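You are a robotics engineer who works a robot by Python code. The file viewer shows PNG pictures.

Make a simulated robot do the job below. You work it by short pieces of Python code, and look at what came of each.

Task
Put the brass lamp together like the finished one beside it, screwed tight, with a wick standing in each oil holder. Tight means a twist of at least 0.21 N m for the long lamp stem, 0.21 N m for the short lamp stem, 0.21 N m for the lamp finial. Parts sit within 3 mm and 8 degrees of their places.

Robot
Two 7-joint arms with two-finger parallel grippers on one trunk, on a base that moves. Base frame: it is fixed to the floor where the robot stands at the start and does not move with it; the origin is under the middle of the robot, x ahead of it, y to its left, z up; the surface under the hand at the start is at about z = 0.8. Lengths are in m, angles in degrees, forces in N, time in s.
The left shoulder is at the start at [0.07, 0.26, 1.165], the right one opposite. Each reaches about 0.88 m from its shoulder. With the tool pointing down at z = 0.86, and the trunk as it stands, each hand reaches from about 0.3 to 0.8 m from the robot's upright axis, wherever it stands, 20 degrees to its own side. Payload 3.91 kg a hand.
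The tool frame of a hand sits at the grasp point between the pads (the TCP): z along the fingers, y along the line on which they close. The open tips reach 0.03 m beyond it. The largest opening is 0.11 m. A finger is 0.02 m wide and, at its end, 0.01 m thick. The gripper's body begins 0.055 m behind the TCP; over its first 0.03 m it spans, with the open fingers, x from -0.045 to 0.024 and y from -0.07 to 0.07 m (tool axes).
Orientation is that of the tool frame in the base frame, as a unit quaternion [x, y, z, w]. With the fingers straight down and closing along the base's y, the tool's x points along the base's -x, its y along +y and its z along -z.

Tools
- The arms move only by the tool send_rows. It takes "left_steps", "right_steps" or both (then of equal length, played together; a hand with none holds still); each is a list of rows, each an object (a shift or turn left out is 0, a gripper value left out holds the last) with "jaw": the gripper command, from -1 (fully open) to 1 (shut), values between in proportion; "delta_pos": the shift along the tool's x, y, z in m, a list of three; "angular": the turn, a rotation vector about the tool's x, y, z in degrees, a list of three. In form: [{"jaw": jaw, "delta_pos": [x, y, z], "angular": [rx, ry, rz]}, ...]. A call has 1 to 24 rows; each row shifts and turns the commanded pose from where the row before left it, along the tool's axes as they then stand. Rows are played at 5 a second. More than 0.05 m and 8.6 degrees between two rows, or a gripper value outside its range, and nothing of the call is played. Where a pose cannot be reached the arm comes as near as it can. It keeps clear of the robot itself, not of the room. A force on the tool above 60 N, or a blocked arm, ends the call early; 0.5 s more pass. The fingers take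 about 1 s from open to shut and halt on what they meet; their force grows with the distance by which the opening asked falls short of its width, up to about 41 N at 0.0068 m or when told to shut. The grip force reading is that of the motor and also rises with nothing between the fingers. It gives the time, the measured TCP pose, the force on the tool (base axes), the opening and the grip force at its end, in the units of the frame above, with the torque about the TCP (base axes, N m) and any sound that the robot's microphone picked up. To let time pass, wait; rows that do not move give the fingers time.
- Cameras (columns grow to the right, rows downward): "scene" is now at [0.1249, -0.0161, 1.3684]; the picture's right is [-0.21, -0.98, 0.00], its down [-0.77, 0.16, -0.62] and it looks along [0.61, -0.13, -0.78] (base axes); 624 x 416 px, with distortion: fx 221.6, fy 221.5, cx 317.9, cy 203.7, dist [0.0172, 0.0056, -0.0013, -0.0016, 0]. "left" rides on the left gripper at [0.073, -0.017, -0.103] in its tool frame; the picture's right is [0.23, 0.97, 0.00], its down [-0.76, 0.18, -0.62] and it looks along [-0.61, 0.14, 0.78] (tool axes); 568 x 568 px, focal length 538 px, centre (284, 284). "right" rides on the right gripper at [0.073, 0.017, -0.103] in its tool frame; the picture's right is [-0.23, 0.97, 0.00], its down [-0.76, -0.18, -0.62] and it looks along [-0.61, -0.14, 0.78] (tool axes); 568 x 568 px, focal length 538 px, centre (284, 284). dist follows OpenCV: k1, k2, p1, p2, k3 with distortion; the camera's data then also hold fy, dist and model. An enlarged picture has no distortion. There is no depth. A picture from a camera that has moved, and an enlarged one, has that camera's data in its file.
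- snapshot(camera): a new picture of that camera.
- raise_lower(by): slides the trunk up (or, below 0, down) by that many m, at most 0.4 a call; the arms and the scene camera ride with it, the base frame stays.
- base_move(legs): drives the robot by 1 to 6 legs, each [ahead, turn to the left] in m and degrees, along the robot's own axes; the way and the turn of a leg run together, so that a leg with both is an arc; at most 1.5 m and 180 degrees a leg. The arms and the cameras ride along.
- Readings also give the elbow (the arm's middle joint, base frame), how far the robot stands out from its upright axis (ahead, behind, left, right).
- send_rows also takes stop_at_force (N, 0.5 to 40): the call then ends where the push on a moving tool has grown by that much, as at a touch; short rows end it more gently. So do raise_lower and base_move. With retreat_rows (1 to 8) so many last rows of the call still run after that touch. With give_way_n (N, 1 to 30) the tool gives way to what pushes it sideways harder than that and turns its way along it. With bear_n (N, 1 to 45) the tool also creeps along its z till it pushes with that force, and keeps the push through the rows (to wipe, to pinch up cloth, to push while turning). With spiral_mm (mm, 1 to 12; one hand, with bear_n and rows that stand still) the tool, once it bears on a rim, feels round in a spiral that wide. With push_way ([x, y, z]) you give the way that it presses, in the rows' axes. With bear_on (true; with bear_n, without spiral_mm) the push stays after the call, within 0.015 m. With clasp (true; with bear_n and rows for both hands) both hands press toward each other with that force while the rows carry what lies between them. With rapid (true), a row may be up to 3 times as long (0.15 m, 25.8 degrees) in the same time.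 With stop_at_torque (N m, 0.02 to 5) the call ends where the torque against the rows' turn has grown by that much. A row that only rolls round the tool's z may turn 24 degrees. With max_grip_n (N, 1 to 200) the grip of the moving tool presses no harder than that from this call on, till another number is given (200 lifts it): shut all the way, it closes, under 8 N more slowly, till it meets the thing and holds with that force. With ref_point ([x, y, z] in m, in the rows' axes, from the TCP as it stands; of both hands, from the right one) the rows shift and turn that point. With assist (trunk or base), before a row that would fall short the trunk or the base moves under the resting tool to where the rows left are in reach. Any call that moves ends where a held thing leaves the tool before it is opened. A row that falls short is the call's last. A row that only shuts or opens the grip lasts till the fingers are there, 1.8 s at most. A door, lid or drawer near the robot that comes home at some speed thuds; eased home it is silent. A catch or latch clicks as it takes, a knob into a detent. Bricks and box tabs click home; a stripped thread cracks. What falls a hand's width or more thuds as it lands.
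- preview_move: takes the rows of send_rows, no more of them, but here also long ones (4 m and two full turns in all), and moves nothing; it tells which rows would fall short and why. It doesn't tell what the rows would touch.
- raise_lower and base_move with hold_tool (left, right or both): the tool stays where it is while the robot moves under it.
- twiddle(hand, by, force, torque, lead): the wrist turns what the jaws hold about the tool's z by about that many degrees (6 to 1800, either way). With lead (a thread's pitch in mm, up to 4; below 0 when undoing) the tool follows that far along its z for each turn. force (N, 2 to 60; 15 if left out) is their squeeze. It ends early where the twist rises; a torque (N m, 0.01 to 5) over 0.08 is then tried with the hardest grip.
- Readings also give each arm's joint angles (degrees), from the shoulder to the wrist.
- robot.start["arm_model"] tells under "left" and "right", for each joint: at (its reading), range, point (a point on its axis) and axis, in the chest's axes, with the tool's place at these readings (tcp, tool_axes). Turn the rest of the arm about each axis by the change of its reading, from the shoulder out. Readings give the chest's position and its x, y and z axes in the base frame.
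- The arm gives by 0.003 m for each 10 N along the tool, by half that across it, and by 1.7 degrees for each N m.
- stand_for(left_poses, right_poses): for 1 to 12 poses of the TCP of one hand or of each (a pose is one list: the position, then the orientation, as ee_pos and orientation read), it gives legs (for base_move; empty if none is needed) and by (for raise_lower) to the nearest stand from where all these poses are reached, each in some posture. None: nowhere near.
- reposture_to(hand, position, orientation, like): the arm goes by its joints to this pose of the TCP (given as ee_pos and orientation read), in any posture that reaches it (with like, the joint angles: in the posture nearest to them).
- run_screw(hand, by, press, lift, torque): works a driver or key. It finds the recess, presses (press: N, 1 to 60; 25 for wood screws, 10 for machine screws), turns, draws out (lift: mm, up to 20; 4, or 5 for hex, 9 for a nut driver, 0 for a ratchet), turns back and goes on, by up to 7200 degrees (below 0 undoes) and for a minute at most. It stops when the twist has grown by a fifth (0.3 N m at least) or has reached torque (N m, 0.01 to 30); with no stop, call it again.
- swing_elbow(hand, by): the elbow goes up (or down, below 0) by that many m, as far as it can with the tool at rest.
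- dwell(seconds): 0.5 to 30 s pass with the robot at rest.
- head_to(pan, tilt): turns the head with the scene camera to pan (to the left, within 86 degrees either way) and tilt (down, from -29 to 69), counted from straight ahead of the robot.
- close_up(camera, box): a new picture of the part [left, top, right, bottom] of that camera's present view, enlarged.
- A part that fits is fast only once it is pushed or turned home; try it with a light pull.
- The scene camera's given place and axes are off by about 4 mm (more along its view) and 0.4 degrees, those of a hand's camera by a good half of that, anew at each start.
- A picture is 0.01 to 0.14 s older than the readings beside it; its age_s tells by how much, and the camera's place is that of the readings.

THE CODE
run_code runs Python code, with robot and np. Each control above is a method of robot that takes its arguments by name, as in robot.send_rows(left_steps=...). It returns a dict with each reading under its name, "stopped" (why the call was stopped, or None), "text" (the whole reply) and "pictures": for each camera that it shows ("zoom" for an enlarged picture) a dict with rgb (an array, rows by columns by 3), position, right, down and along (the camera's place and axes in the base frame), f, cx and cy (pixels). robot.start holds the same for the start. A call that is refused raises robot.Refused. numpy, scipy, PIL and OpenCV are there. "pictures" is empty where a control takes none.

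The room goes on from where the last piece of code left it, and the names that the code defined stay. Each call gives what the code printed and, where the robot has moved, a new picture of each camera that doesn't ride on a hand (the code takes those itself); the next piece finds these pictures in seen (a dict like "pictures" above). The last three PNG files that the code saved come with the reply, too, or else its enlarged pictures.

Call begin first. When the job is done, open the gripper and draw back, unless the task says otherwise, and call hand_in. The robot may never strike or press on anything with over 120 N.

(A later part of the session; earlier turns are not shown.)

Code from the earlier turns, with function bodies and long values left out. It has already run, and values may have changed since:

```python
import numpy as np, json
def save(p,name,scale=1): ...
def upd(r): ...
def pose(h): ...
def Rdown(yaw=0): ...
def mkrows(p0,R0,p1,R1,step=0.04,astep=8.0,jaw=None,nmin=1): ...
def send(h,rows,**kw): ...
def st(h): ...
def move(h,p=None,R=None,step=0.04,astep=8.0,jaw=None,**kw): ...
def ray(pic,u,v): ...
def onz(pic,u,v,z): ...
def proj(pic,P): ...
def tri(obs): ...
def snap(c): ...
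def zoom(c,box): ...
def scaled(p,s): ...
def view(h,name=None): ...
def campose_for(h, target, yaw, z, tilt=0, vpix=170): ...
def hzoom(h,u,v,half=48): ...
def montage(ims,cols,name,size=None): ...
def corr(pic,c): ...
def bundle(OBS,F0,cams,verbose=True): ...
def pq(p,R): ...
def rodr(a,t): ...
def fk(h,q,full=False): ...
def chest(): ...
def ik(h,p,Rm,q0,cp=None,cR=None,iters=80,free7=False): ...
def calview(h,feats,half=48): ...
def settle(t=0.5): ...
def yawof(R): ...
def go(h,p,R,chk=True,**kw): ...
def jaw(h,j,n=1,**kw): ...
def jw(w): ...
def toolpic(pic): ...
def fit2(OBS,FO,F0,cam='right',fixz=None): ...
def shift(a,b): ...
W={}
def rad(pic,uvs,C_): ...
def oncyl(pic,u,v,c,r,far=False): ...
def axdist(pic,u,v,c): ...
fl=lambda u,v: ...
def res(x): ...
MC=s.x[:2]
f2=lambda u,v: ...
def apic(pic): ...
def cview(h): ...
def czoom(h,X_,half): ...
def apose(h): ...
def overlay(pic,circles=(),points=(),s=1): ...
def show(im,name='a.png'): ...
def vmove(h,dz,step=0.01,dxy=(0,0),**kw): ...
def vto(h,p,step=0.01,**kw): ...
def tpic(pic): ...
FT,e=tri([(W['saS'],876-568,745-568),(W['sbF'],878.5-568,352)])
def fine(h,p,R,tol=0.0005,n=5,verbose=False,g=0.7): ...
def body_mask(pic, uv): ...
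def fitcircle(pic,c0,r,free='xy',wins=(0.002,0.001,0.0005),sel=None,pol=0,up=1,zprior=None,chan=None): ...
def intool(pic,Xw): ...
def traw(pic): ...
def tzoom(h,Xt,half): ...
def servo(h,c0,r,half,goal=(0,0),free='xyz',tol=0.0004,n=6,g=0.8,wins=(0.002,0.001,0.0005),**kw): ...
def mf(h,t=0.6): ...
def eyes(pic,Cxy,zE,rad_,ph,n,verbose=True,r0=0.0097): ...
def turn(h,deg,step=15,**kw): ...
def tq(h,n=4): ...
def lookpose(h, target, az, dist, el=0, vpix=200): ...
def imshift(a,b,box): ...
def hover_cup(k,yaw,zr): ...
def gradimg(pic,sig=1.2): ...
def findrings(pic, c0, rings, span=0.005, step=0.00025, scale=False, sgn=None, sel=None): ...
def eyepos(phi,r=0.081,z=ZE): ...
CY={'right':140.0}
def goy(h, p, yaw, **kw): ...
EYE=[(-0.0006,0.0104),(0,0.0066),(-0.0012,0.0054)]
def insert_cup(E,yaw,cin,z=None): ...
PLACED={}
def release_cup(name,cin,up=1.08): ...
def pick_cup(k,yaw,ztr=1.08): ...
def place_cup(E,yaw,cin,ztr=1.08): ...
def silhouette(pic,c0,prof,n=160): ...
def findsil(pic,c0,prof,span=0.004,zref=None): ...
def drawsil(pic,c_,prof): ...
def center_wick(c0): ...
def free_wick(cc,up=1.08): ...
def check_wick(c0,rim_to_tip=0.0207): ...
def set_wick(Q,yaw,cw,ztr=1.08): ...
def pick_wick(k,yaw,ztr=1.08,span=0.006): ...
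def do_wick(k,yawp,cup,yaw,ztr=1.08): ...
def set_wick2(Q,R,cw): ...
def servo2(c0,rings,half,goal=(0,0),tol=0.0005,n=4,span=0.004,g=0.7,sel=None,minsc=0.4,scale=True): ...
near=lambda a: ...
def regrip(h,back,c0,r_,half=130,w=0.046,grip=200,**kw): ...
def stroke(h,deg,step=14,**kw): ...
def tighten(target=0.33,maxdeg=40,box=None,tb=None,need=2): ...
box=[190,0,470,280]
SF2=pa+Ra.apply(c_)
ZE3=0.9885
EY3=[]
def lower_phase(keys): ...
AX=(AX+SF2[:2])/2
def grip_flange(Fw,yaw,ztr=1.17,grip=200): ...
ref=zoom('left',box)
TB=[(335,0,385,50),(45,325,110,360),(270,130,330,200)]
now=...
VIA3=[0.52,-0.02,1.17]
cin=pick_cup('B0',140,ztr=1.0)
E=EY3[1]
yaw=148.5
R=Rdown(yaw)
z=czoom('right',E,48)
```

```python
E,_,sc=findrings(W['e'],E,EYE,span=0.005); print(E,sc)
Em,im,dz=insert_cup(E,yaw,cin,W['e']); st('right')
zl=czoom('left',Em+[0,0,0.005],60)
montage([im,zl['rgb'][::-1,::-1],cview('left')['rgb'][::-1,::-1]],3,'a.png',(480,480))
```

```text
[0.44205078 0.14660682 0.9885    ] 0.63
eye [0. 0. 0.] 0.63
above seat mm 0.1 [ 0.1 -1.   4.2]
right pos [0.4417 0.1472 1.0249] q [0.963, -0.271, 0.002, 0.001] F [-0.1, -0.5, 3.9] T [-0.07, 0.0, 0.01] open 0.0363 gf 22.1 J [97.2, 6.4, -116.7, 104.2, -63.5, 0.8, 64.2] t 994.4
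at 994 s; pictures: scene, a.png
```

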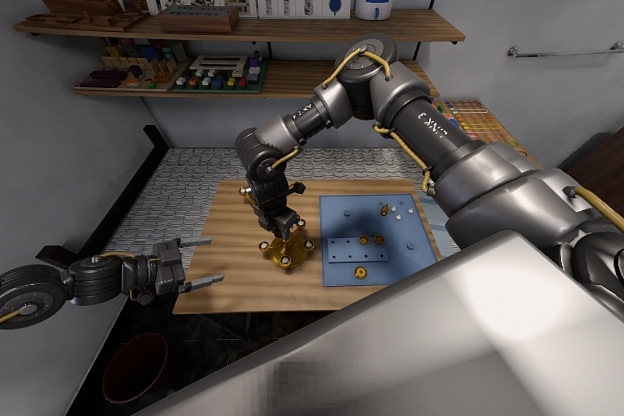

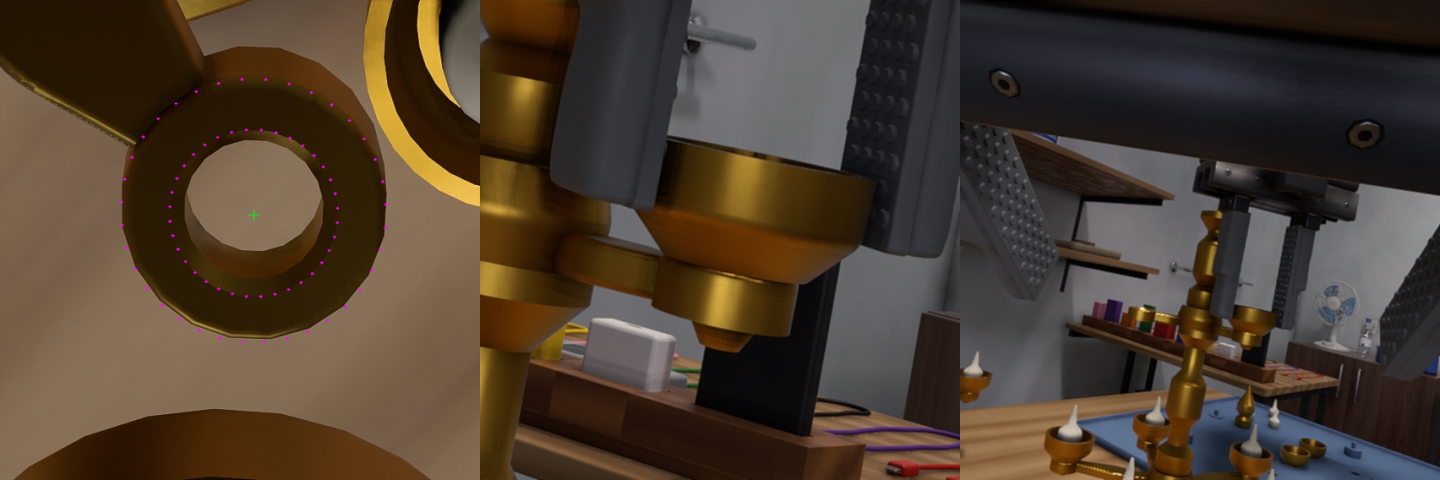

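```python
vmove('right',0.0015,step=0.001); print(mf('right'))
r=vmove('right',0,step=0.001,dxy=(-0.0001,-0.0075),stop_at_force=4); print(mf('right')); pa,Ra=apose('right'); Q=pa+Ra.apply(cin); d=Q[:2]-AX; print(np.round(Q,4),np.hypot(*d),np.degrees(np.arctan2(d[1],d[0]))%360)
r=vmove('right',-0.002,step=0.001,stop_at_force=3); print(mf('right'))
im0=release_cup('U1',cin,up=1.17); d=PLACED['U1'][:2]-AX; print(np.hypot(*d),np.degrees(np.arctan2(d[1],d[0]))%360)
jaw('right',-1); goy('right',[AX[0]+0.02,AX[1]-0.02,1.17],150); settle()
def phases():
    z=czoom('right',SF2,60); Fm,_,sc=findrings(z,SF2,[(0,0.016)],span=0.005); print('flange',np.round(Fm,4),sc); return Fm
Fm=phases()
for phi in [66,306]:
    E=eyepos(phi,0.046,ZE3); z=czoom('right',E,48); Em,_,sc=findrings(z,E,EYE,span=0.006); d=Em[:2]-Fm[:2]; print(np.round(Em,4),np.hypot(*d),np.degrees(np.arctan2(d[1],d[0]))%360,sc)
montage([im0,cview('right')['rgb']],2,'a.png')
```

```text
[0.1 0.  0.5]
[-0.4  0.5  0.4]
[0.4427 0.1391 1.0052] 0.04497922804835749 188.4137234056854
STOPPED: stopped in row 2 (right hand): the force on the tool changed by as much as was asked; the commanded pose now lies on the row's line, as far along as the tool got
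[-0.3  0.   0.3]
placed U1 [0.4423 0.139  1.0045] 1.002 0.76
0.045299222949991946 188.40407823299475
go err [-0.     -0.0034  0.0041] 0.29
flange [0.4854 0.146  1.0706] 0.59
[0.5035 0.1894 0.9885] 0.04694487402814838 67.35943254866706 0.74
[0.5153 0.1102 0.9885] 0.04669115023631513 309.8750059791475 0.58
at 1005 s; pictures: scene, a.png
```

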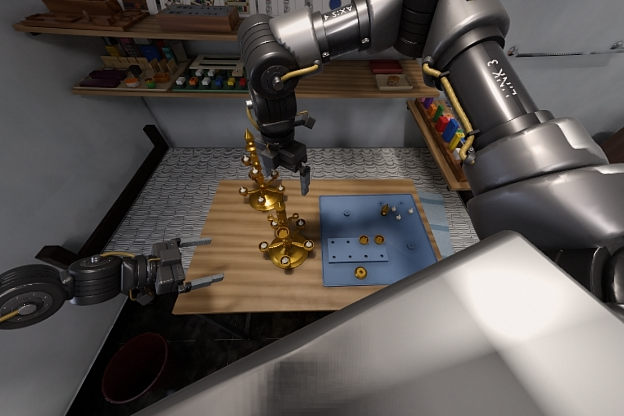

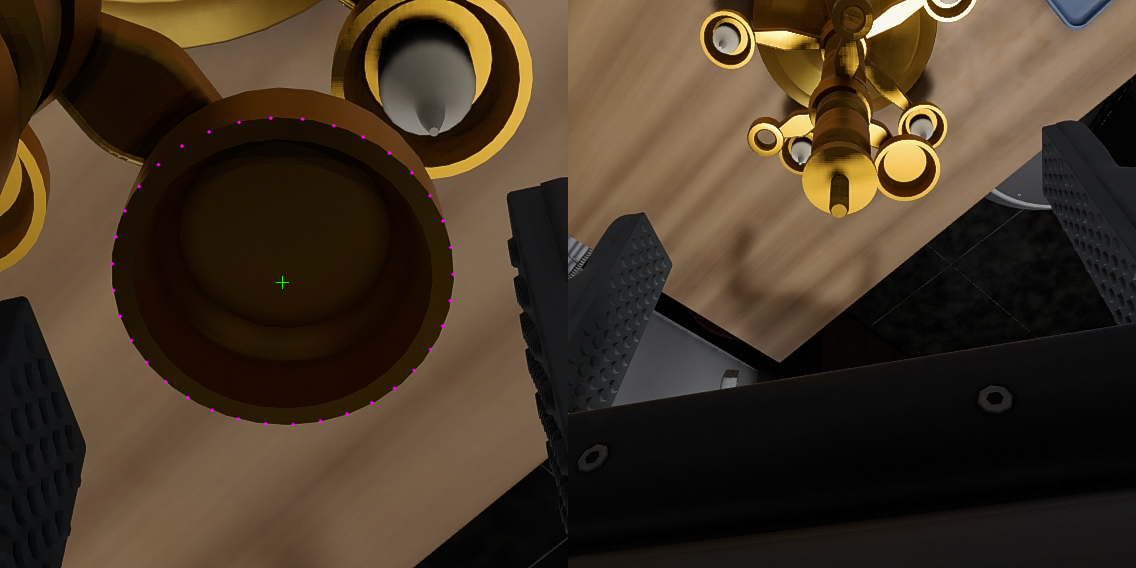

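```python
def tighten2(target,maxdeg,box,TB,fast=0):
    ref=zoom('left',box); y0=yawof(pose('right')[1]); tot=0; last=[]
    while tot<maxdeg:
        fine_=len(last)>0 and last[-1]>0.22
        rows=[{'angular':[0,0,0.75]}]*4 if fine_ else [{'angular':[0,0,1.5]}]*4
        r=send('right',rows); d=sum(x['angular'][2] for x in rows); tot+=d; CY['right']-=d; now=zoom('left',box); last.append(r['right_torque'][2])
        extra=[l for l in r['text'].split('\n') if not l.startswith(('clock','left_','right_','trunk','robot','stands','chest','head','right joints','left joints'))]
        print(tot,r['right_torque'],r['right_contact_force'],[imshift(ref,now,b)[:2] for b in TB],extra)
        if (len(last)>1 and np.mean(last[-2:])>=target) or last[-1]>target+0.07 or extra: break
    return ref,now
SF2[:2]=(SF2[:2]+Fm[:2])/2
cs=grip_flange(SF2,260); print(mf('right'))
ref,now=tighten2(0.38,130,box,[(335,0,385,50),(20,300,110,370),(270,130,330,200)])
montage([ref['rgb'][::-1,::-1],now['rgb'][::-1,::-1]],2,'a.png')
```

```text
go err [ 0.0022  0.0025 -0.0025] 0.53
fine 0 [-0.4  1.   0.4] 0.24
servo [ -1.18   1.37 -13.69] (107, 108)
servo [ -0.41   1.16 -13.68] (108, 110)
servo [  0.29   0.84 -13.87] (107, 108)
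servo [ -0.07  -0.2  -14.03] (107, 109)
[-0.5 -0.7 -0.1]
6.0 [-0.01, -0.02, 0.05] [-2.9, -0.4, 0.3] [(1, 0), (1, 0), (1, 0)] []
12.0 [0.0, 0.02, 0.03] [-1.4, -0.1, 1.2] [(0, 0), (0, 0), (0, 0)] []
18.0 [0.02, 0.06, 0.0] [-1.1, 0.6, -0.8] [(0, 0), (0, 0), (0, 0)] []
24.0 [0.03, 0.0, 0.05] [-0.8, 2.8, -0.8] [(-1, 0), (-1, 0), (-1, 0)] []
30.0 [0.06, -0.01, 0.03] [-2.8, -1.2, 1.1] [(1, 0), (1, 0), (1, 0)] []
36.0 [-0.02, 0.01, 0.03] [-2.6, 1.7, -0.1] [(-1, 0), (-1, 0), (-1, 0)] []
42.0 [-0.03, -0.01, 0.02] [-0.3, 1.6, 0.7] [(-1, 0), (0, 0), (-1, 0)] []
48.0 [0.03, -0.05, 0.03] [-3.3, 0.1, -0.2] [(1, 0), (1, 0), (1, 0)] []
54.0 [0.0, -0.04, 0.05] [-3.5, 2.3, -0.4] [(0, 0), (0, 0), (0, 0)] []
60.0 [-0.03, 0.01, 0.08] [-2.7, 1.3, -0.8] [(0, 0), (0, 0), (0, 0)] []
66.0 [-0.01, -0.01, 0.13] [-2.8, 2.0, 0.1] [(0, 0), (0, 0), (0, 0)] []
72.0 [0.0, 0.02, 0.17] [-0.3, 3.1, 0.3] [(-2, 1), (-1, 0), (-1, 0)] []
78.0 [0.03, -0.04, 0.25] [-3.3, 2.4, 0.2] [(0, 1), (0, 0), (0, 0)] []
81.0 [-0.03, -0.01, 0.26] [-3.5, 2.0, -1.1] [(0, 0), (0, 0), (0, 0)] []
84.0 [0.03, 0.03, 0.28] [-0.4, 0.8, -0.6] [(0, 1), (0, 0), (-1, 0)] []
87.0 [-0.01, 0.03, 0.3] [-0.3, 0.1, 1.1] [(0, 0), (0, 0), (-1, 0)] []
90.0 [0.03, -0.05, 0.35] [-0.1, 2.2, 1.1] [(0, 1), (0, 0), (-2, 0)] []
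93.0 [-0.05, -0.05, 0.31] [-0.4, -0.2, 0.9] [(1, 1), (0, 0), (-1, 0)] []
96.0 [-0.01, -0.01, 0.35] [0.0, 1.1, -0.1] [(0, 1), (0, 0), (-2, 0)] []
99.0 [0.01, -0.04, 0.39] [-0.2, 1.3, 0.6] [(0, 1), (0, 0), (-2, 0)] []
102.0 [0.02, -0.02, 0.38] [-1.1, 0.0, 0.5] [(2, 1), (1, 0), (-1, 0)] []
at 1040 s; pictures: scene, a.png
```

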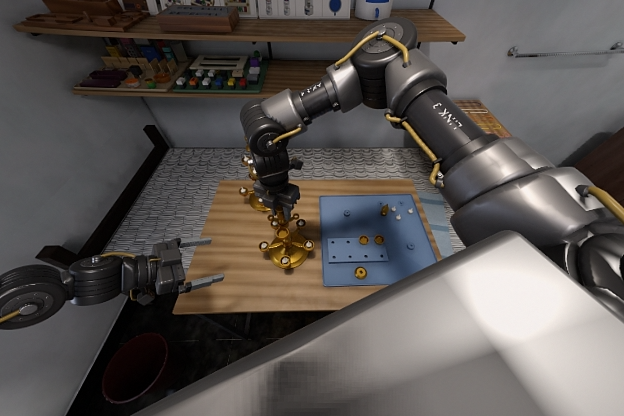

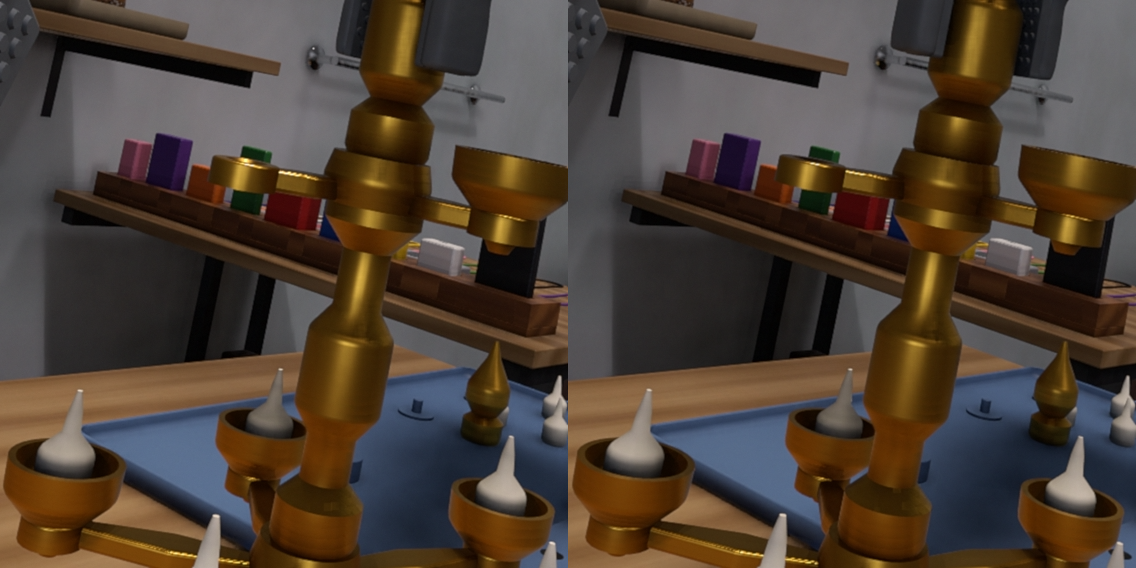

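```python
jaw('right',jw(0.05)); vmove('right',0.11,step=0.02)
def place_cup3(phi,yaw,cin):
    E=eyepos(phi,0.046,ZE3); R=Rdown(yaw); goy('right',[E[0],E[1],1.17],yaw); fine('right',[E[0],E[1],1.165],R,tol=0.001,n=2)
    r=go('right',[E[0],E[1],E[2]+0.105],R,step=0.015,stop_at_force=4); assert not r['stopped']; fine('right',[E[0],E[1],E[2]+0.105],R,tol=0.0015,n=2)
    z=czoom('right',E,48); E2,_,sc=findrings(z,E,EYE,span=0.005); print(np.round((E2-E)*1000,1),sc); assert sc>0.4
    Em,im,dz=insert_cup(E2,yaw,cin,z); zl=czoom('left',Em+[0,0,0.005],60); st('right')
    return [im,zl['rgb'][::-1,::-1],cview('left')['rgb'][::-1,::-1]]
goy('right',VIA3,150); cin=pick_cup('A1',140,ztr=1.0); goy('right',VIA3,150)
ims=place_cup3(308.5,280,cin); montage(ims,3,'a.png',(480,480))
```

```text
go err [0.002  0.0006 0.0022] 0.41
go err [-0.0021  0.0022 -0.0001] 0.53
go err [-0.0027 -0.0007 -0.0006] 0.21
cup A1 [-0.3 -0.4 38.3] 0.77
opening 0.0361
in hand [-1.6 -0.  20.3] 0.77
[-0.9 -0.1  0. ] 0.61
eye [-0.  0.  0.] 0.61
above seat mm 1.1 [ 0.5 -0.8  3. ]
right pos [0.5143 0.1119 1.0253] q [0.643, 0.766, 0.0, 0.003] F [0.7, -0.3, 4.3] T [-0.04, 0.02, -0.01] open 0.0361 gf 22.1 J [101.3, 11.4, -127.6, 98.9, -53.8, 5.6, -78.0] t 1073.0
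at 1073 s; pictures: scene, a.png
```

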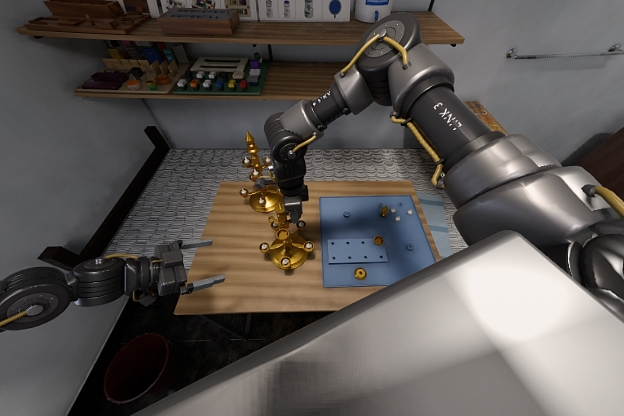

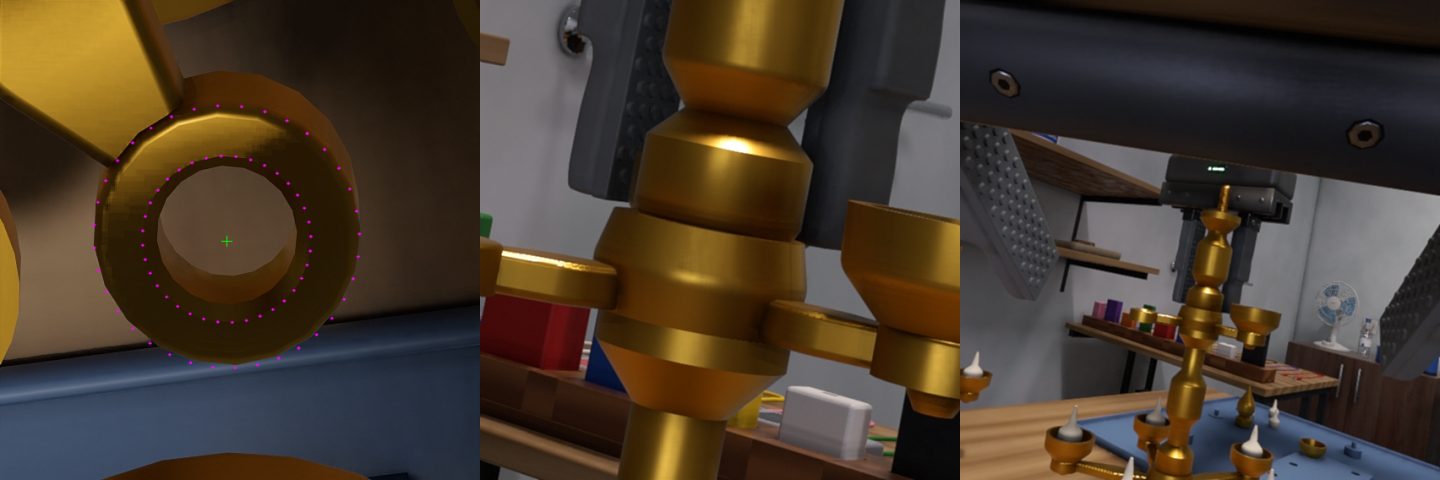

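```python
im0=release_cup('U2',cin,up=1.17)
goy('right',VIA3,150); cin=pick_cup('A0',140,ztr=1.0); goy('right',VIA3,100)
ims=place_cup3(68.3,44,cin); montage([im0]+ims[:2],3,'a.png',(480,480))
```

```text
placed U2 [0.5142 0.11   1.0049] 1.014 0.76
go err [-0.0015  0.0003  0.0022] 0.34
fine 0 [ 0.3 -1.6  0.6] 0.2
cup A0 [-2.1 -0.7 38.6] 0.75
cup A0 [ 0.1  0.1 38.6] 0.74
opening 0.0361
in hand [ 0.3 -0.1 20.3] 0.74
go err [0.0028 0.0003 0.0019] 0.27
fine 0 [ 1.  -0.5  0.2] 0.32
[ 1.8 -0.2  0. ] 0.59
eye [ 0. -0.  0.] 0.59
STOPPED: stopped in row 9 (right hand): the force on the tool changed by as much as was asked; the commanded pose now lies on the row's line, as far along as the tool got
above seat mm 0.7 [ 0.1 -0.4  0.5]
right pos [0.5046 0.1879 1.0249] q [-0.375, 0.927, 0.0, -0.002] F [0.2, -0.5, 0.9] T [0.0, -0.03, 0.05] open 0.0361 gf 24.3 J [95.8, 3.9, -116.1, 84.3, -64.8, 8.4, 153.6] t 1108.4
at 1108 s; pictures: scene, a.png
```

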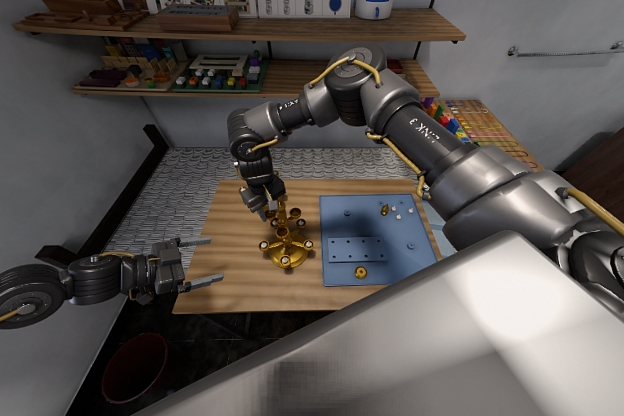

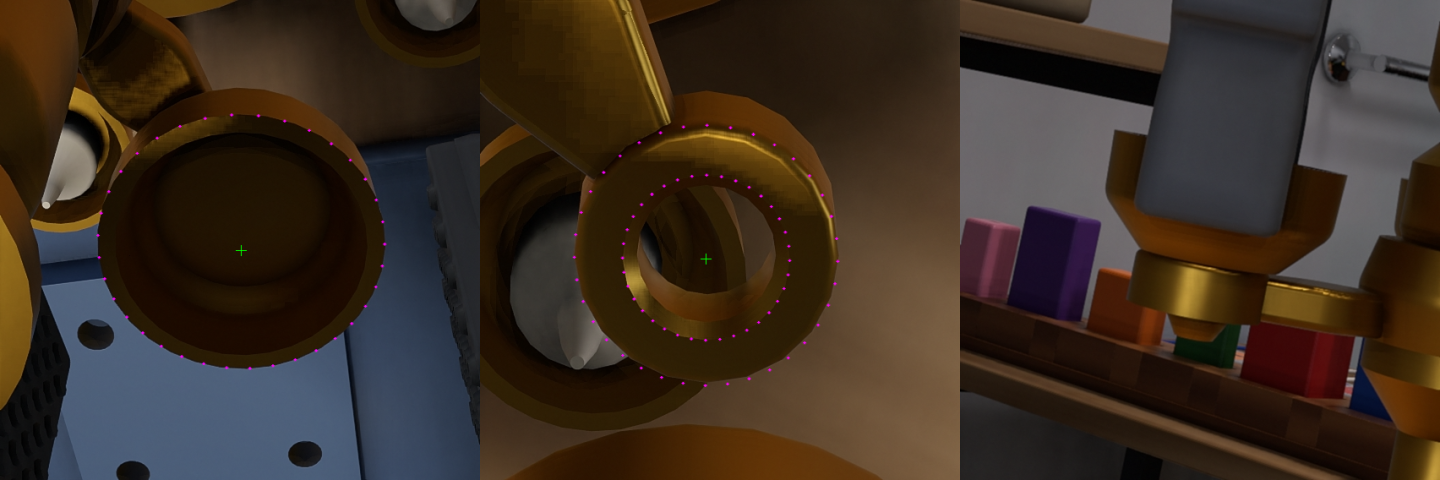

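```python
im0=release_cup('U0',cin,up=1.17)
for k in ['U0','U1','U2']: PLACED[k][2]=1.0045
def do_wick3(k,yawp,cup,yaw):
    goy('right',VIA3,130)
    cw,ima=pick_wick(k,yawp,ztr=1.0)
    goy('right',VIA3,130,step=0.03)
    Q=PLACED[cup]; R=Rdown(yaw); goy('right',[Q[0],Q[1],1.17],yaw,step=0.03); fine('right',[Q[0],Q[1],1.165],R,tol=0.001,n=2)
    r=go('right',[Q[0],Q[1],Q[2]+0.085],R,step=0.015,stop_at_force=4); assert not r['stopped']
    im1,cc=set_wick2(Q,R,cw); im=free_wick(cc,1.17); zl=czoom('left',Q+[0,0,0.005],60)
    return [ima,im,zl['rgb'][::-1,::-1]]
ims=do_wick3('w3',100,'U0',44); montage(ims,3,'a.png',(400,400))
```

```text
placed U0 [0.5051 0.1886 1.005 ] 0.999 0.72
go err [-0.0022 -0.0008 -0.0013] 0.16
go err [ 0.0016 -0.      0.002 ] 0.2
go err [ 0.0024 -0.0013 -0.0005] 0.12
wick [-1.5  1.7 38.8] 0.62
wick [-0.6  0.8 38.8] 0.62
wick [-0.6  0.7 38.8] 0.62
wick [ 0.7  0.  38.8] 0.61
wick [-0.   1.  18.9] 0.63
wick [-0.2 -0.1 18.9] 0.63
opening 0.0053
hang [ 0.2 -1.2 18.9] 0.39
go err [-0.0024  0.0004 -0.0008] 0.26
go err [ 0.0033 -0.0005  0.0002] 0.26
cup rel 0 [-0.6 -0.3] 56.9 0.49
cup rel 1 [ 0.  -0.3] 40.8 0.45
to floor 1.2
above floor mm 0.3 [-0.   0.1  0.4]
wick off centre mm [ 0.2 -0.1] 0.69 0.77
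go err [ 0.0042  0.0003 -0.0012] 0.11
at 1150 s; pictures: scene, a.png
```

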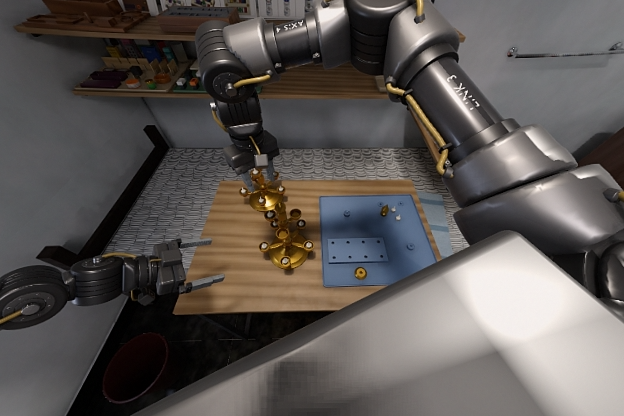

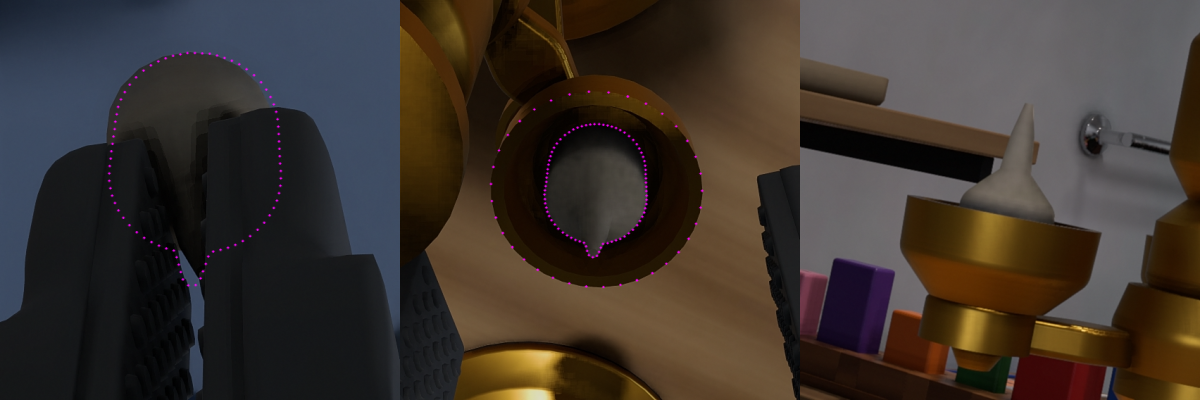

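```python
ims=do_wick3('w2',100,'U1',160); montage(ims,3,'a.png',(400,400))
ims=do_wick3('w1',110,'U2',280); montage(ims,3,'b.png',(400,400))
```

```text
go err [-0.004  -0.0012 -0.0016] 0.17
go err [0.001  0.0011 0.0023] 0.23
go err [ 0.0003 -0.0021 -0.0017] 0.36
wick [ 0.9  0.  37.6] 0.64
wick [ 0.8 -0.5 19.5] 0.63
opening 0.0045
hang [ 1.  -0.2 19.5] 0.37
go err [ 0.0008 -0.0026  0.0016] 0.21
go err [-0.0038  0.0001  0.0009] 0.69
go err [ 0.0016  0.0014 -0.0015] 0.23
cup rel 0 [-1.5 -2.3] 56.1 0.52
cup rel 0 [-1.1 -1.2] 56.1 0.54
cup rel 0 [ 0.  -0.1] 56.1 0.55
cup rel 1 [-0.3  0.2] 42.0 0.51
to floor 1.9
STOPPED: stopped in row 3 (right hand): the force on the tool changed by as much as was asked; the commanded pose now lies on the row's line, as far along as the tool got
above floor mm 0.7 [0.1 0.2 0.4]
wick off centre mm [ 1.1 -1.1] 0.77 0.78
go err [ 0.0023 -0.001   0.0008] 0.33
go err [-0.0023 -0.0003 -0.0032] 0.38
wick [-0.8  1.7 36.8] 0.63
wick [ 0.1  0.8 36.8] 0.59
wick [-0.3  0.2 36.8] 0.61
wick [ 0.4  0.6 19.6] 0.61
wick [-0.2 -0.7 19.6] 0.62
wick [-0.2 -0.8 19.6] 0.62
wick [ 0.6  0.8 19.6] 0.58
opening 0.0043
hang [-1.1  0.1 19.6] 0.32
go err [ 0.0028 -0.0001 -0.0019] 0.13
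cup rel 0 [-0.5  0.5] 57.0 0.51
cup rel 1 [ 0.1 -0.3] 44.2 0.51
to floor 3.9
STOPPED: stopped in row 5 (right hand): the force on the tool changed by as much as was asked; the commanded pose now lies on the row's line, as far along as the tool got
above floor mm 0.9 [ 0.2 -0.   0.5]
wick off centre mm [-1.2  0.4] 0.71 0.75
go err [-0.0004 -0.0013  0.0021] 0.26
at 1228 s; pictures: scene, a.png, b.png
```

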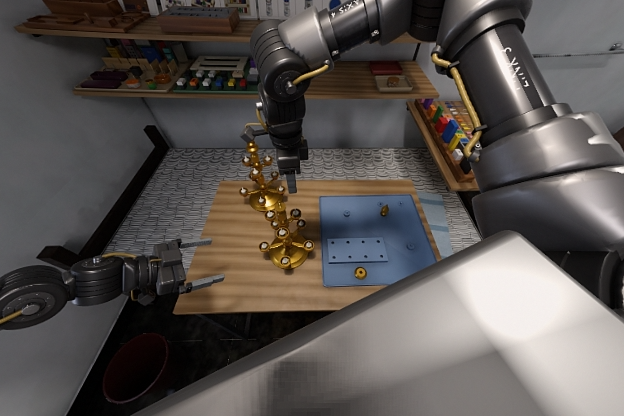

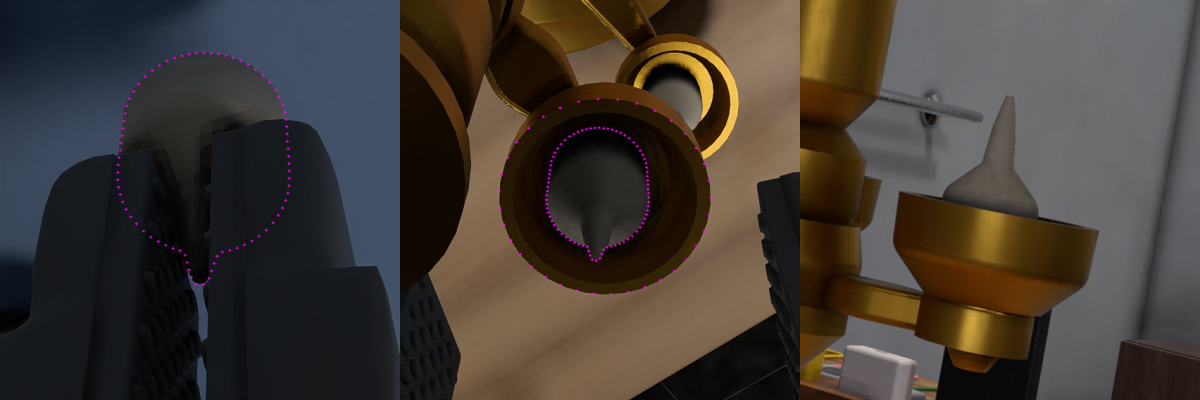

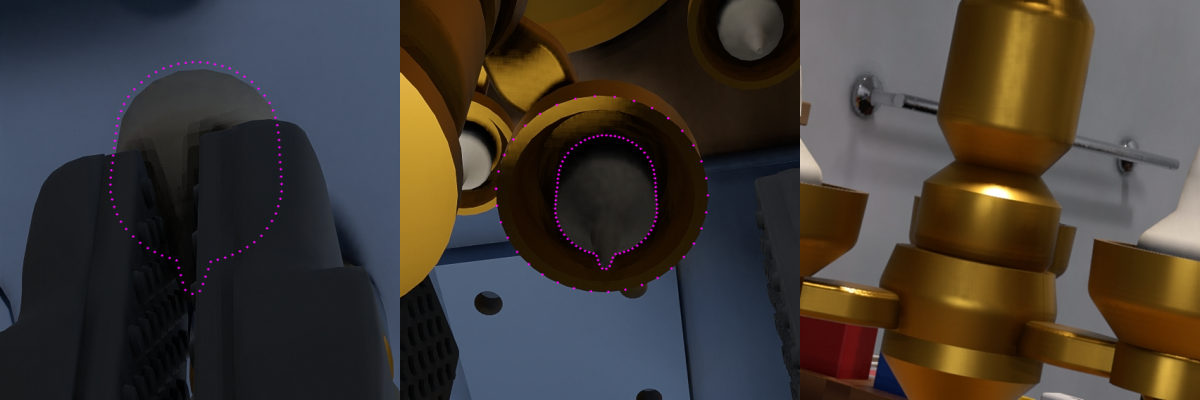

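```python
goy('right',VIA3,160)
CO=onz(W['ca'],331,269,0.82); print(CO)
goy('right',[0.45,-0.12,0.98],160); jaw('right',-1)
p,R=campose_for('right',CO,160,0.90,0,vpix=200); go('right',p,R); settle(); W['c1']=czoom('right',CO,90)
p,R=campose_for('right',CO,200,0.90,-30,vpix=200); print(p); go('right',p+[0,0,0.02],R); go('right',p,R); settle(); W['c2']=czoom('right',CO,90)
montage([W['c1']['rgb'],W['c2']['rgb']],2,'a.png')
```

```text
[ 0.41080399 -0.11723511  0.82      ]
go err [ 0.0022 -0.0007  0.0011] 0.17
[ 0.51679963 -0.09132734  0.9       ]
at 1239 s; pictures: scene, a.png
```

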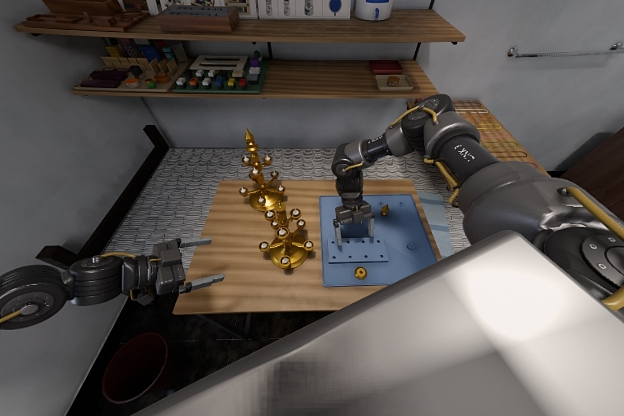

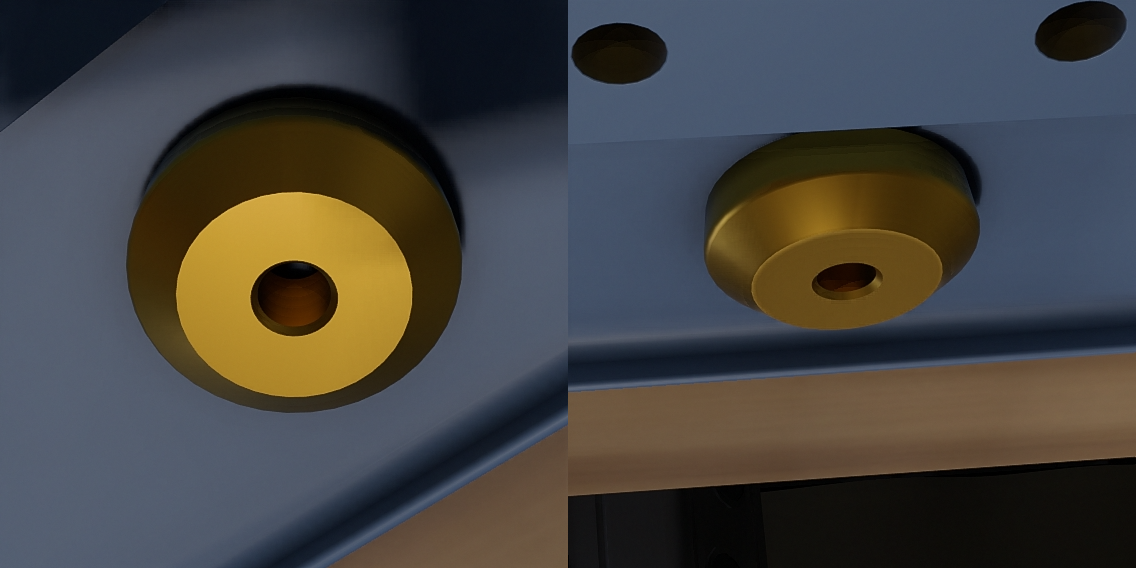

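```python
CO,e=tri([(W['c1'],294,298),(W['c2'],279,281)]); print(CO,e)
c_,rt,nn=fitcircle(W['c1'],CO,0.015,'xyr',wins=(0.001,0.0005)); print(c_,rt,nn)
print([axdist(W['c2'],u-568,v,CO) for u,v in [(705,250),(980,225),(706,205),(970,185)]], oncyl(W['c2'],838-568,173,CO,0.022))
COL=[(0,rt),(0,0.0055)]
go('right',[0.46,-0.11,0.95],Rdown(175)); CY['right']=175; jaw('right',jw(0.058)); go('right',[CO[0],CO[1],0.90],Rdown(175)); vto('right',[CO[0],CO[1],CO[2]+0.038],step=0.012,stop_at_force=4); fine('right',[CO[0],CO[1],CO[2]+0.038],Rdown(175),tol=0.002,n=2)
pa,Ra=apose('right'); c_,t=servo2(Ra.inv().apply(CO-pa),COL,110,tol=0.0008); print(apose('right')[0][2]-c_[2])
show(overlay(t,[(c_,rt),(c_+[0,0,0.007],0.022)],[c_]))
```

```text
[ 0.40750405 -0.116933    0.81782378] [0.0004, 0.0004]
[ 0.40706026 -0.1164801   0.81782378] 0.01511171557753468 (120, 120)
[(0.0212, 0.8099), (0.0222, 0.8119), (0.0204, 0.8016), (0.0216, 0.8043)] [ 0.42923472 -0.11350105  0.81245623]
go err [-0.0015 -0.0014  0.0026] 0.3
servo [ 0.5 -0.1 39.2] 0.62
0.8173524570511782
at 1250 s; pictures: scene, a.png
```

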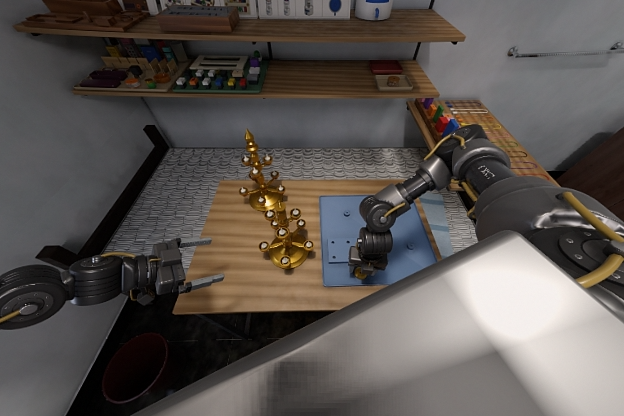

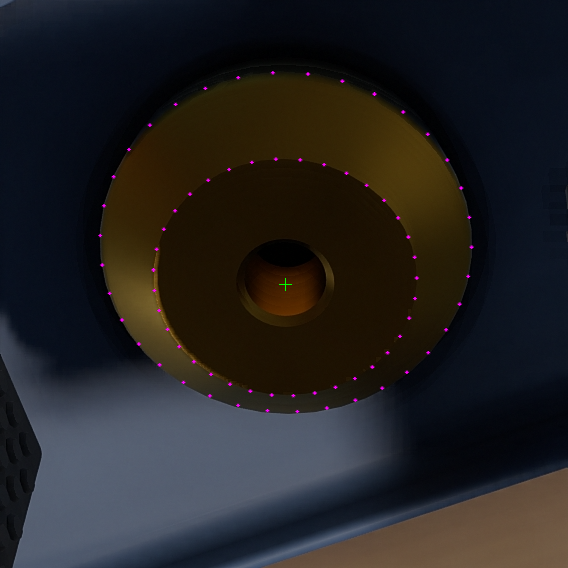

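```python
r=vmove('right',-0.018,step=0.004,stop_at_force=3)
if not r['stopped']: r=vmove('right',-0.007,step=0.001,stop_at_force=3)
print(apose('right')[0],mf('right')); vmove('right',0.0012)
c0=np.array([0,0,apose('right')[0][2]-CO[2]]); c_,t=servo2(c0,COL,120,tol=0.001,n=2)
jaw('right',1,max_grip_n=25); print(mf('right')); st('right')
vmove('right',0.03,step=0.005); print(mf('right'))
t=tzoom('right',c_,120); c1,s_,sc=findrings(t,c_,COL,span=0.003,scale=True); kin=t['position']+(c1-t['position'])/s_; print(kin,sc)
show(overlay(t,[(kin,rt),(kin+[0,0,0.007],0.022)],[kin]))
```

```text
STOPPED: stopped in row 7 (right hand): the force on the tool changed by as much as was asked; the commanded pose now lies on the row's line, as far along as the tool got
[ 0.40789992 -0.11797076  0.83425581] [-0.3  0.3  0.5]
servo [-0.8 -0.6 18.1] 0.64
[-0.2 -0.3  0.3]
right pos [ 0.4074 -0.1177  0.8346] q [0.999, -0.046, -0.003, 0.001] F [0.3, -0.4, -0.8] T [0.0, 0.01, 0.01] open 0.043 gf 23.8 J [66.6, 41.9, -123.4, 115.6, -49.6, -35.2, 7.7] t 1255.8
[ 0.1 -0.2 -1.2]
[-0.00030502 -0.00013839  0.0190774 ] 0.6
at 1258 s; pictures: scene, a.png
```

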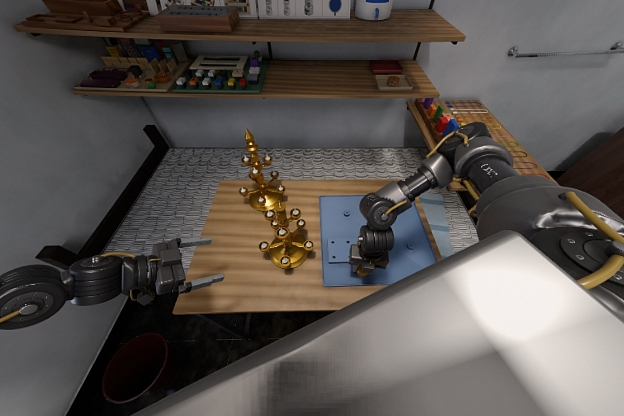

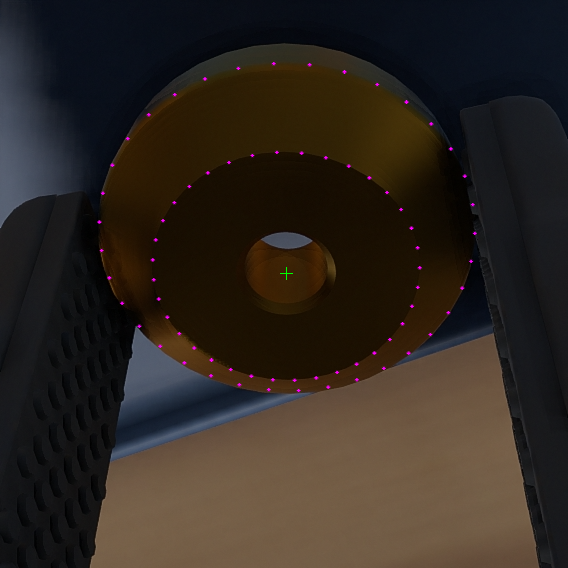

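```python
p,R=lookpose('left',[AX[0],AX[1],1.09],-50,0.37,3); print(p); go('left',p,R)
goy('right',[0.43,-0.11,0.98],175); goy('right',[0.52,-0.02,1.18],175); R=Rdown(175)
goy('right',[AX[0],AX[1],1.18],175); fine('right',[AX[0],AX[1],1.175],R,tol=0.001,n=3); st('right')
z=czoom('right',SF2+[0,0,0.01],70); Fm,_,sc=findrings(z,SF2,[(0,0.016),(0.025,0.003)],span=0.004); Fm,r_,nn=fitcircle(z,Fm,0.016,'xy',wins=(0.0007,0.0004)); print(Fm,sc,nn)
montage([overlay(z,[(Fm,0.016),(Fm+[0,0,0.025],0.003)],[]),cview('left')['rgb'][::-1,::-1]],2,'a.png')
```

```text
[0.33348302 0.33264999 1.11601413]
go err [-0.0004 -0.0027  0.0003] 0.17
go err [-0.0014 -0.003   0.0007] 0.13
go err [ 0.0035 -0.0002  0.0007] 0.12
right pos [0.4869 0.1458 1.1763] q [0.999, -0.044, -0.001, 0.0] F [0.6, -0.5, -1.7] T [0.01, 0.01, 0.02] open 0.043 gf 23.8 J [113.9, 11.1, -112.0, 102.5, -68.1, 19.3, 32.3] t 1265.9
[0.48696086 0.14577295 1.0705599 ] 0.47 (87, 91)
at 1266 s; pictures: scene, a.png
```

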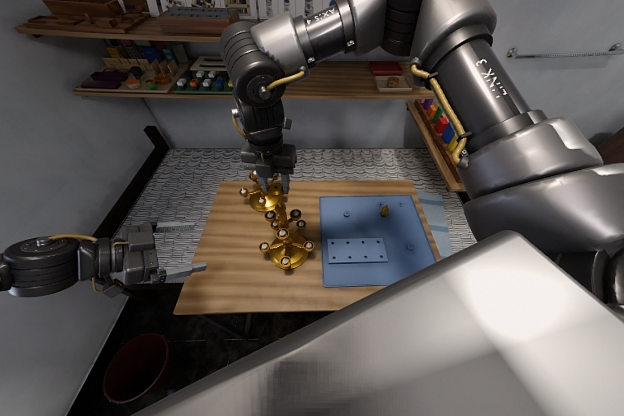

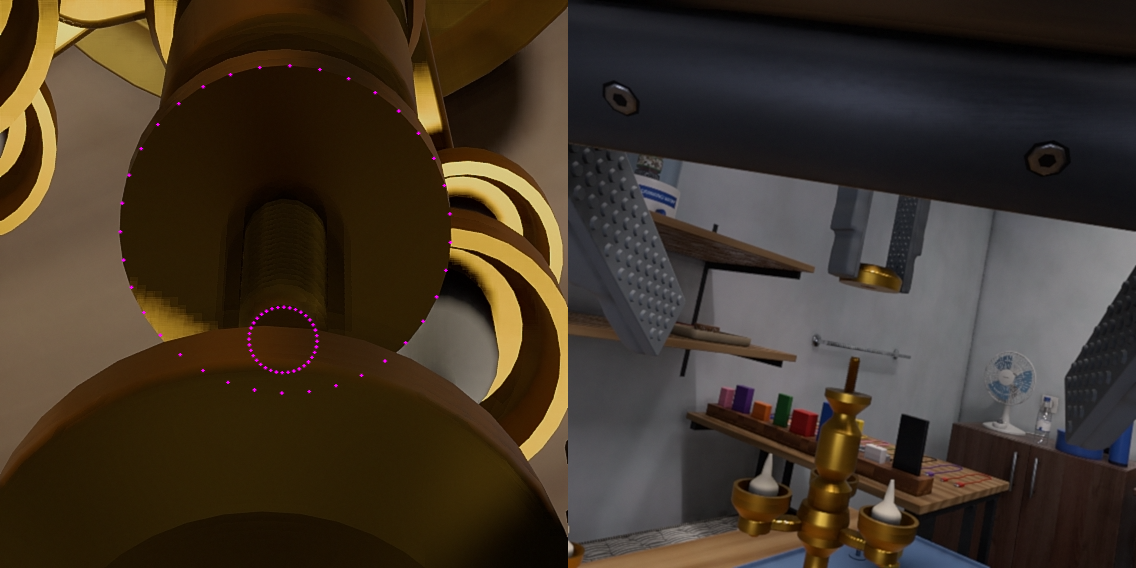

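```python
tg=Fm-R.apply([kin[0],kin[1],0]); tg[2]=1.134
vto('right',tg,step=0.012,stop_at_force=4); fine('right',tg,R,tol=0.0006,n=4,verbose=True)
za=czoom('left',[AX[0],AX[1],1.09],60)
r=vmove('right',-0.033,step=0.002,stop_at_force=4); print(mf('right'),apose('right')[0])
zb=czoom('left',[AX[0],AX[1],1.085],60); montage([za['rgb'][::-1,::-1],zb['rgb'][::-1,::-1]],2,'a.png')
```

```text
fine 4 [-0.5 -0.3  0.4] 0.19
STOPPED: stopped in row 17 (right hand): the force on the tool changed by as much as was asked; the commanded pose now lies on the row's line, as far along as the tool got
[-0.3 -0.4  0.5] [0.48652009 0.14635009 1.10406194]
at 1274 s; pictures: scene, a.png
```

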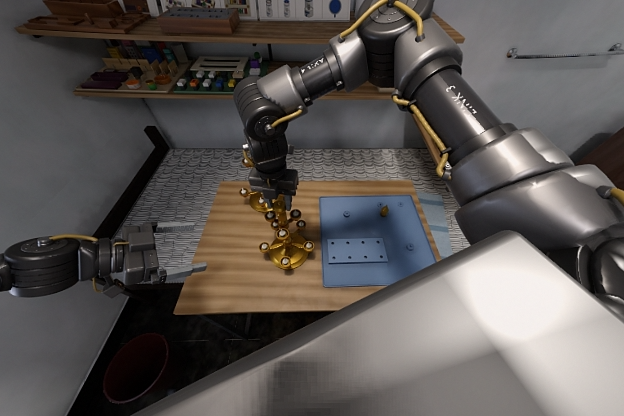

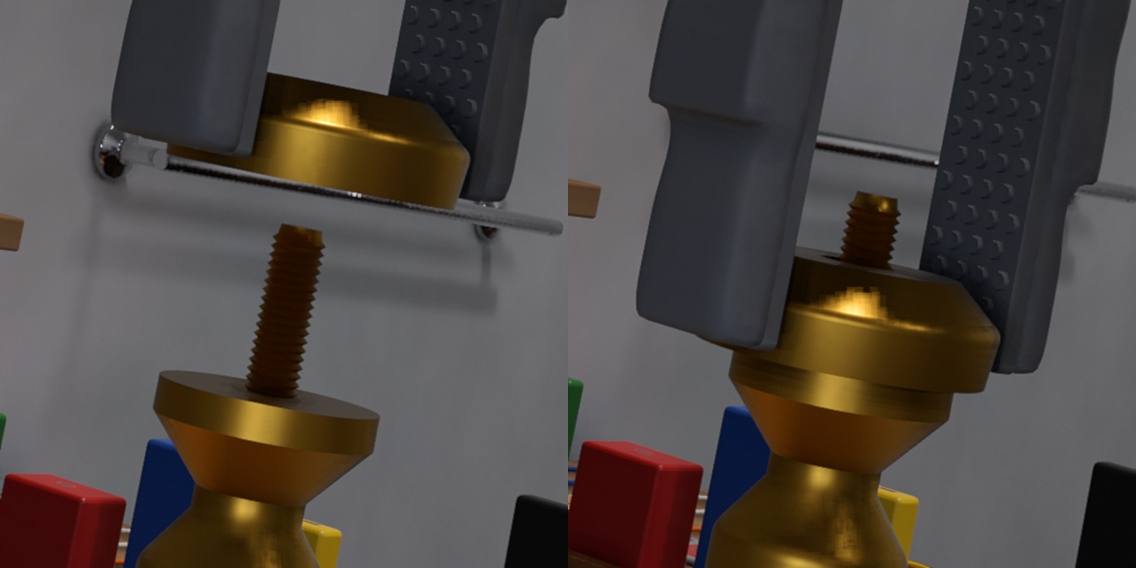

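```python
jaw('right',jw(0.058)); vmove('right',0.025,step=0.008)
c0=kin+[0,0,0.025]; t=tzoom('right',c0,90); c1,s_,sc=findrings(t,c0,[(0,rt),(0,0.0055)],span=0.003,scale=True); c1=t['position']+(c1-t['position'])/s_; pa,Ra=apose('right'); CT=pa+Ra.apply(c1); print(CT,sc)
vmove('right',0.055,step=0.02)
q=scaled({**W['mbz']},1.6); cM=np.r_[MC,0]
Lf=[(378,58),(371,112),(352,175),(339,215),(346,262),(385,308),(364,330),(372,388)]; Rg=[(392,55),(424,107),(470,165),(494,222),(488,262),(474,292),(500,308),(512,366)]
for a,b in zip(Lf,Rg):
    A=axdist(q,*f2(*a),cM);B=axdist(q,*f2(*b),cM); print(round((1.1517-(A[1]+B[1])/2)*1000,1),round((A[0]+B[0])/2*1000,1),A,B)
FP=[(0,0.0012),(0.0095,0.0047),(0.021,0.011),(0.032,0.0153),(0.039,0.0145),(0.049,0.009),(0.054,0.014),(0.065,0.014)]
goy('right',VIA3,175); goy('right',[FT[0],FT[1],1.0],188); jaw('right',jw(0.05)); R=Rdown(188)
vto('right',[FT[0],FT[1],0.91],step=0.015); fine('right',[FT[0],FT[1],0.91],R,tol=0.001,n=2)
pa,Ra=apose('right'); c0=Ra.inv().apply(FT-pa); t=tzoom('right',c0+[0,0,0.03],90); c_,sc=findsil(t,c0,FP); print(c0,c_,sc); show(drawsil(t,c_,FP))
```

```text
[0.48675738 0.14571696 1.08441873] 0.57
0.2 1.4 (0.0008, 1.1514) (0.002, 1.1515)
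11.2 5.3 (0.0042, 1.1409) (0.0065, 1.1401)
23.7 11.8 (0.0102, 1.129) (0.0134, 1.127)
33.4 15.2 (0.0142, 1.1215) (0.0161, 1.115)
42.1 14.0 (0.0145, 1.1119) (0.0135, 1.1073)
50.1 9.1 (0.0085, 1.1014) (0.0097, 1.1017)
53.9 13.8 (0.0134, 1.0978) (0.0142, 1.0978)
65.8 14.2 (0.0139, 1.0859) (0.0145, 1.0859)
go err [-0.0025 -0.003   0.0009] 0.12
[4.32926932e-05 4.88965774e-04 4.00257404e-02] [ 0.00064329 -0.00091103  0.04002574] 0.51
at 1286 s; pictures: scene, a.png
```

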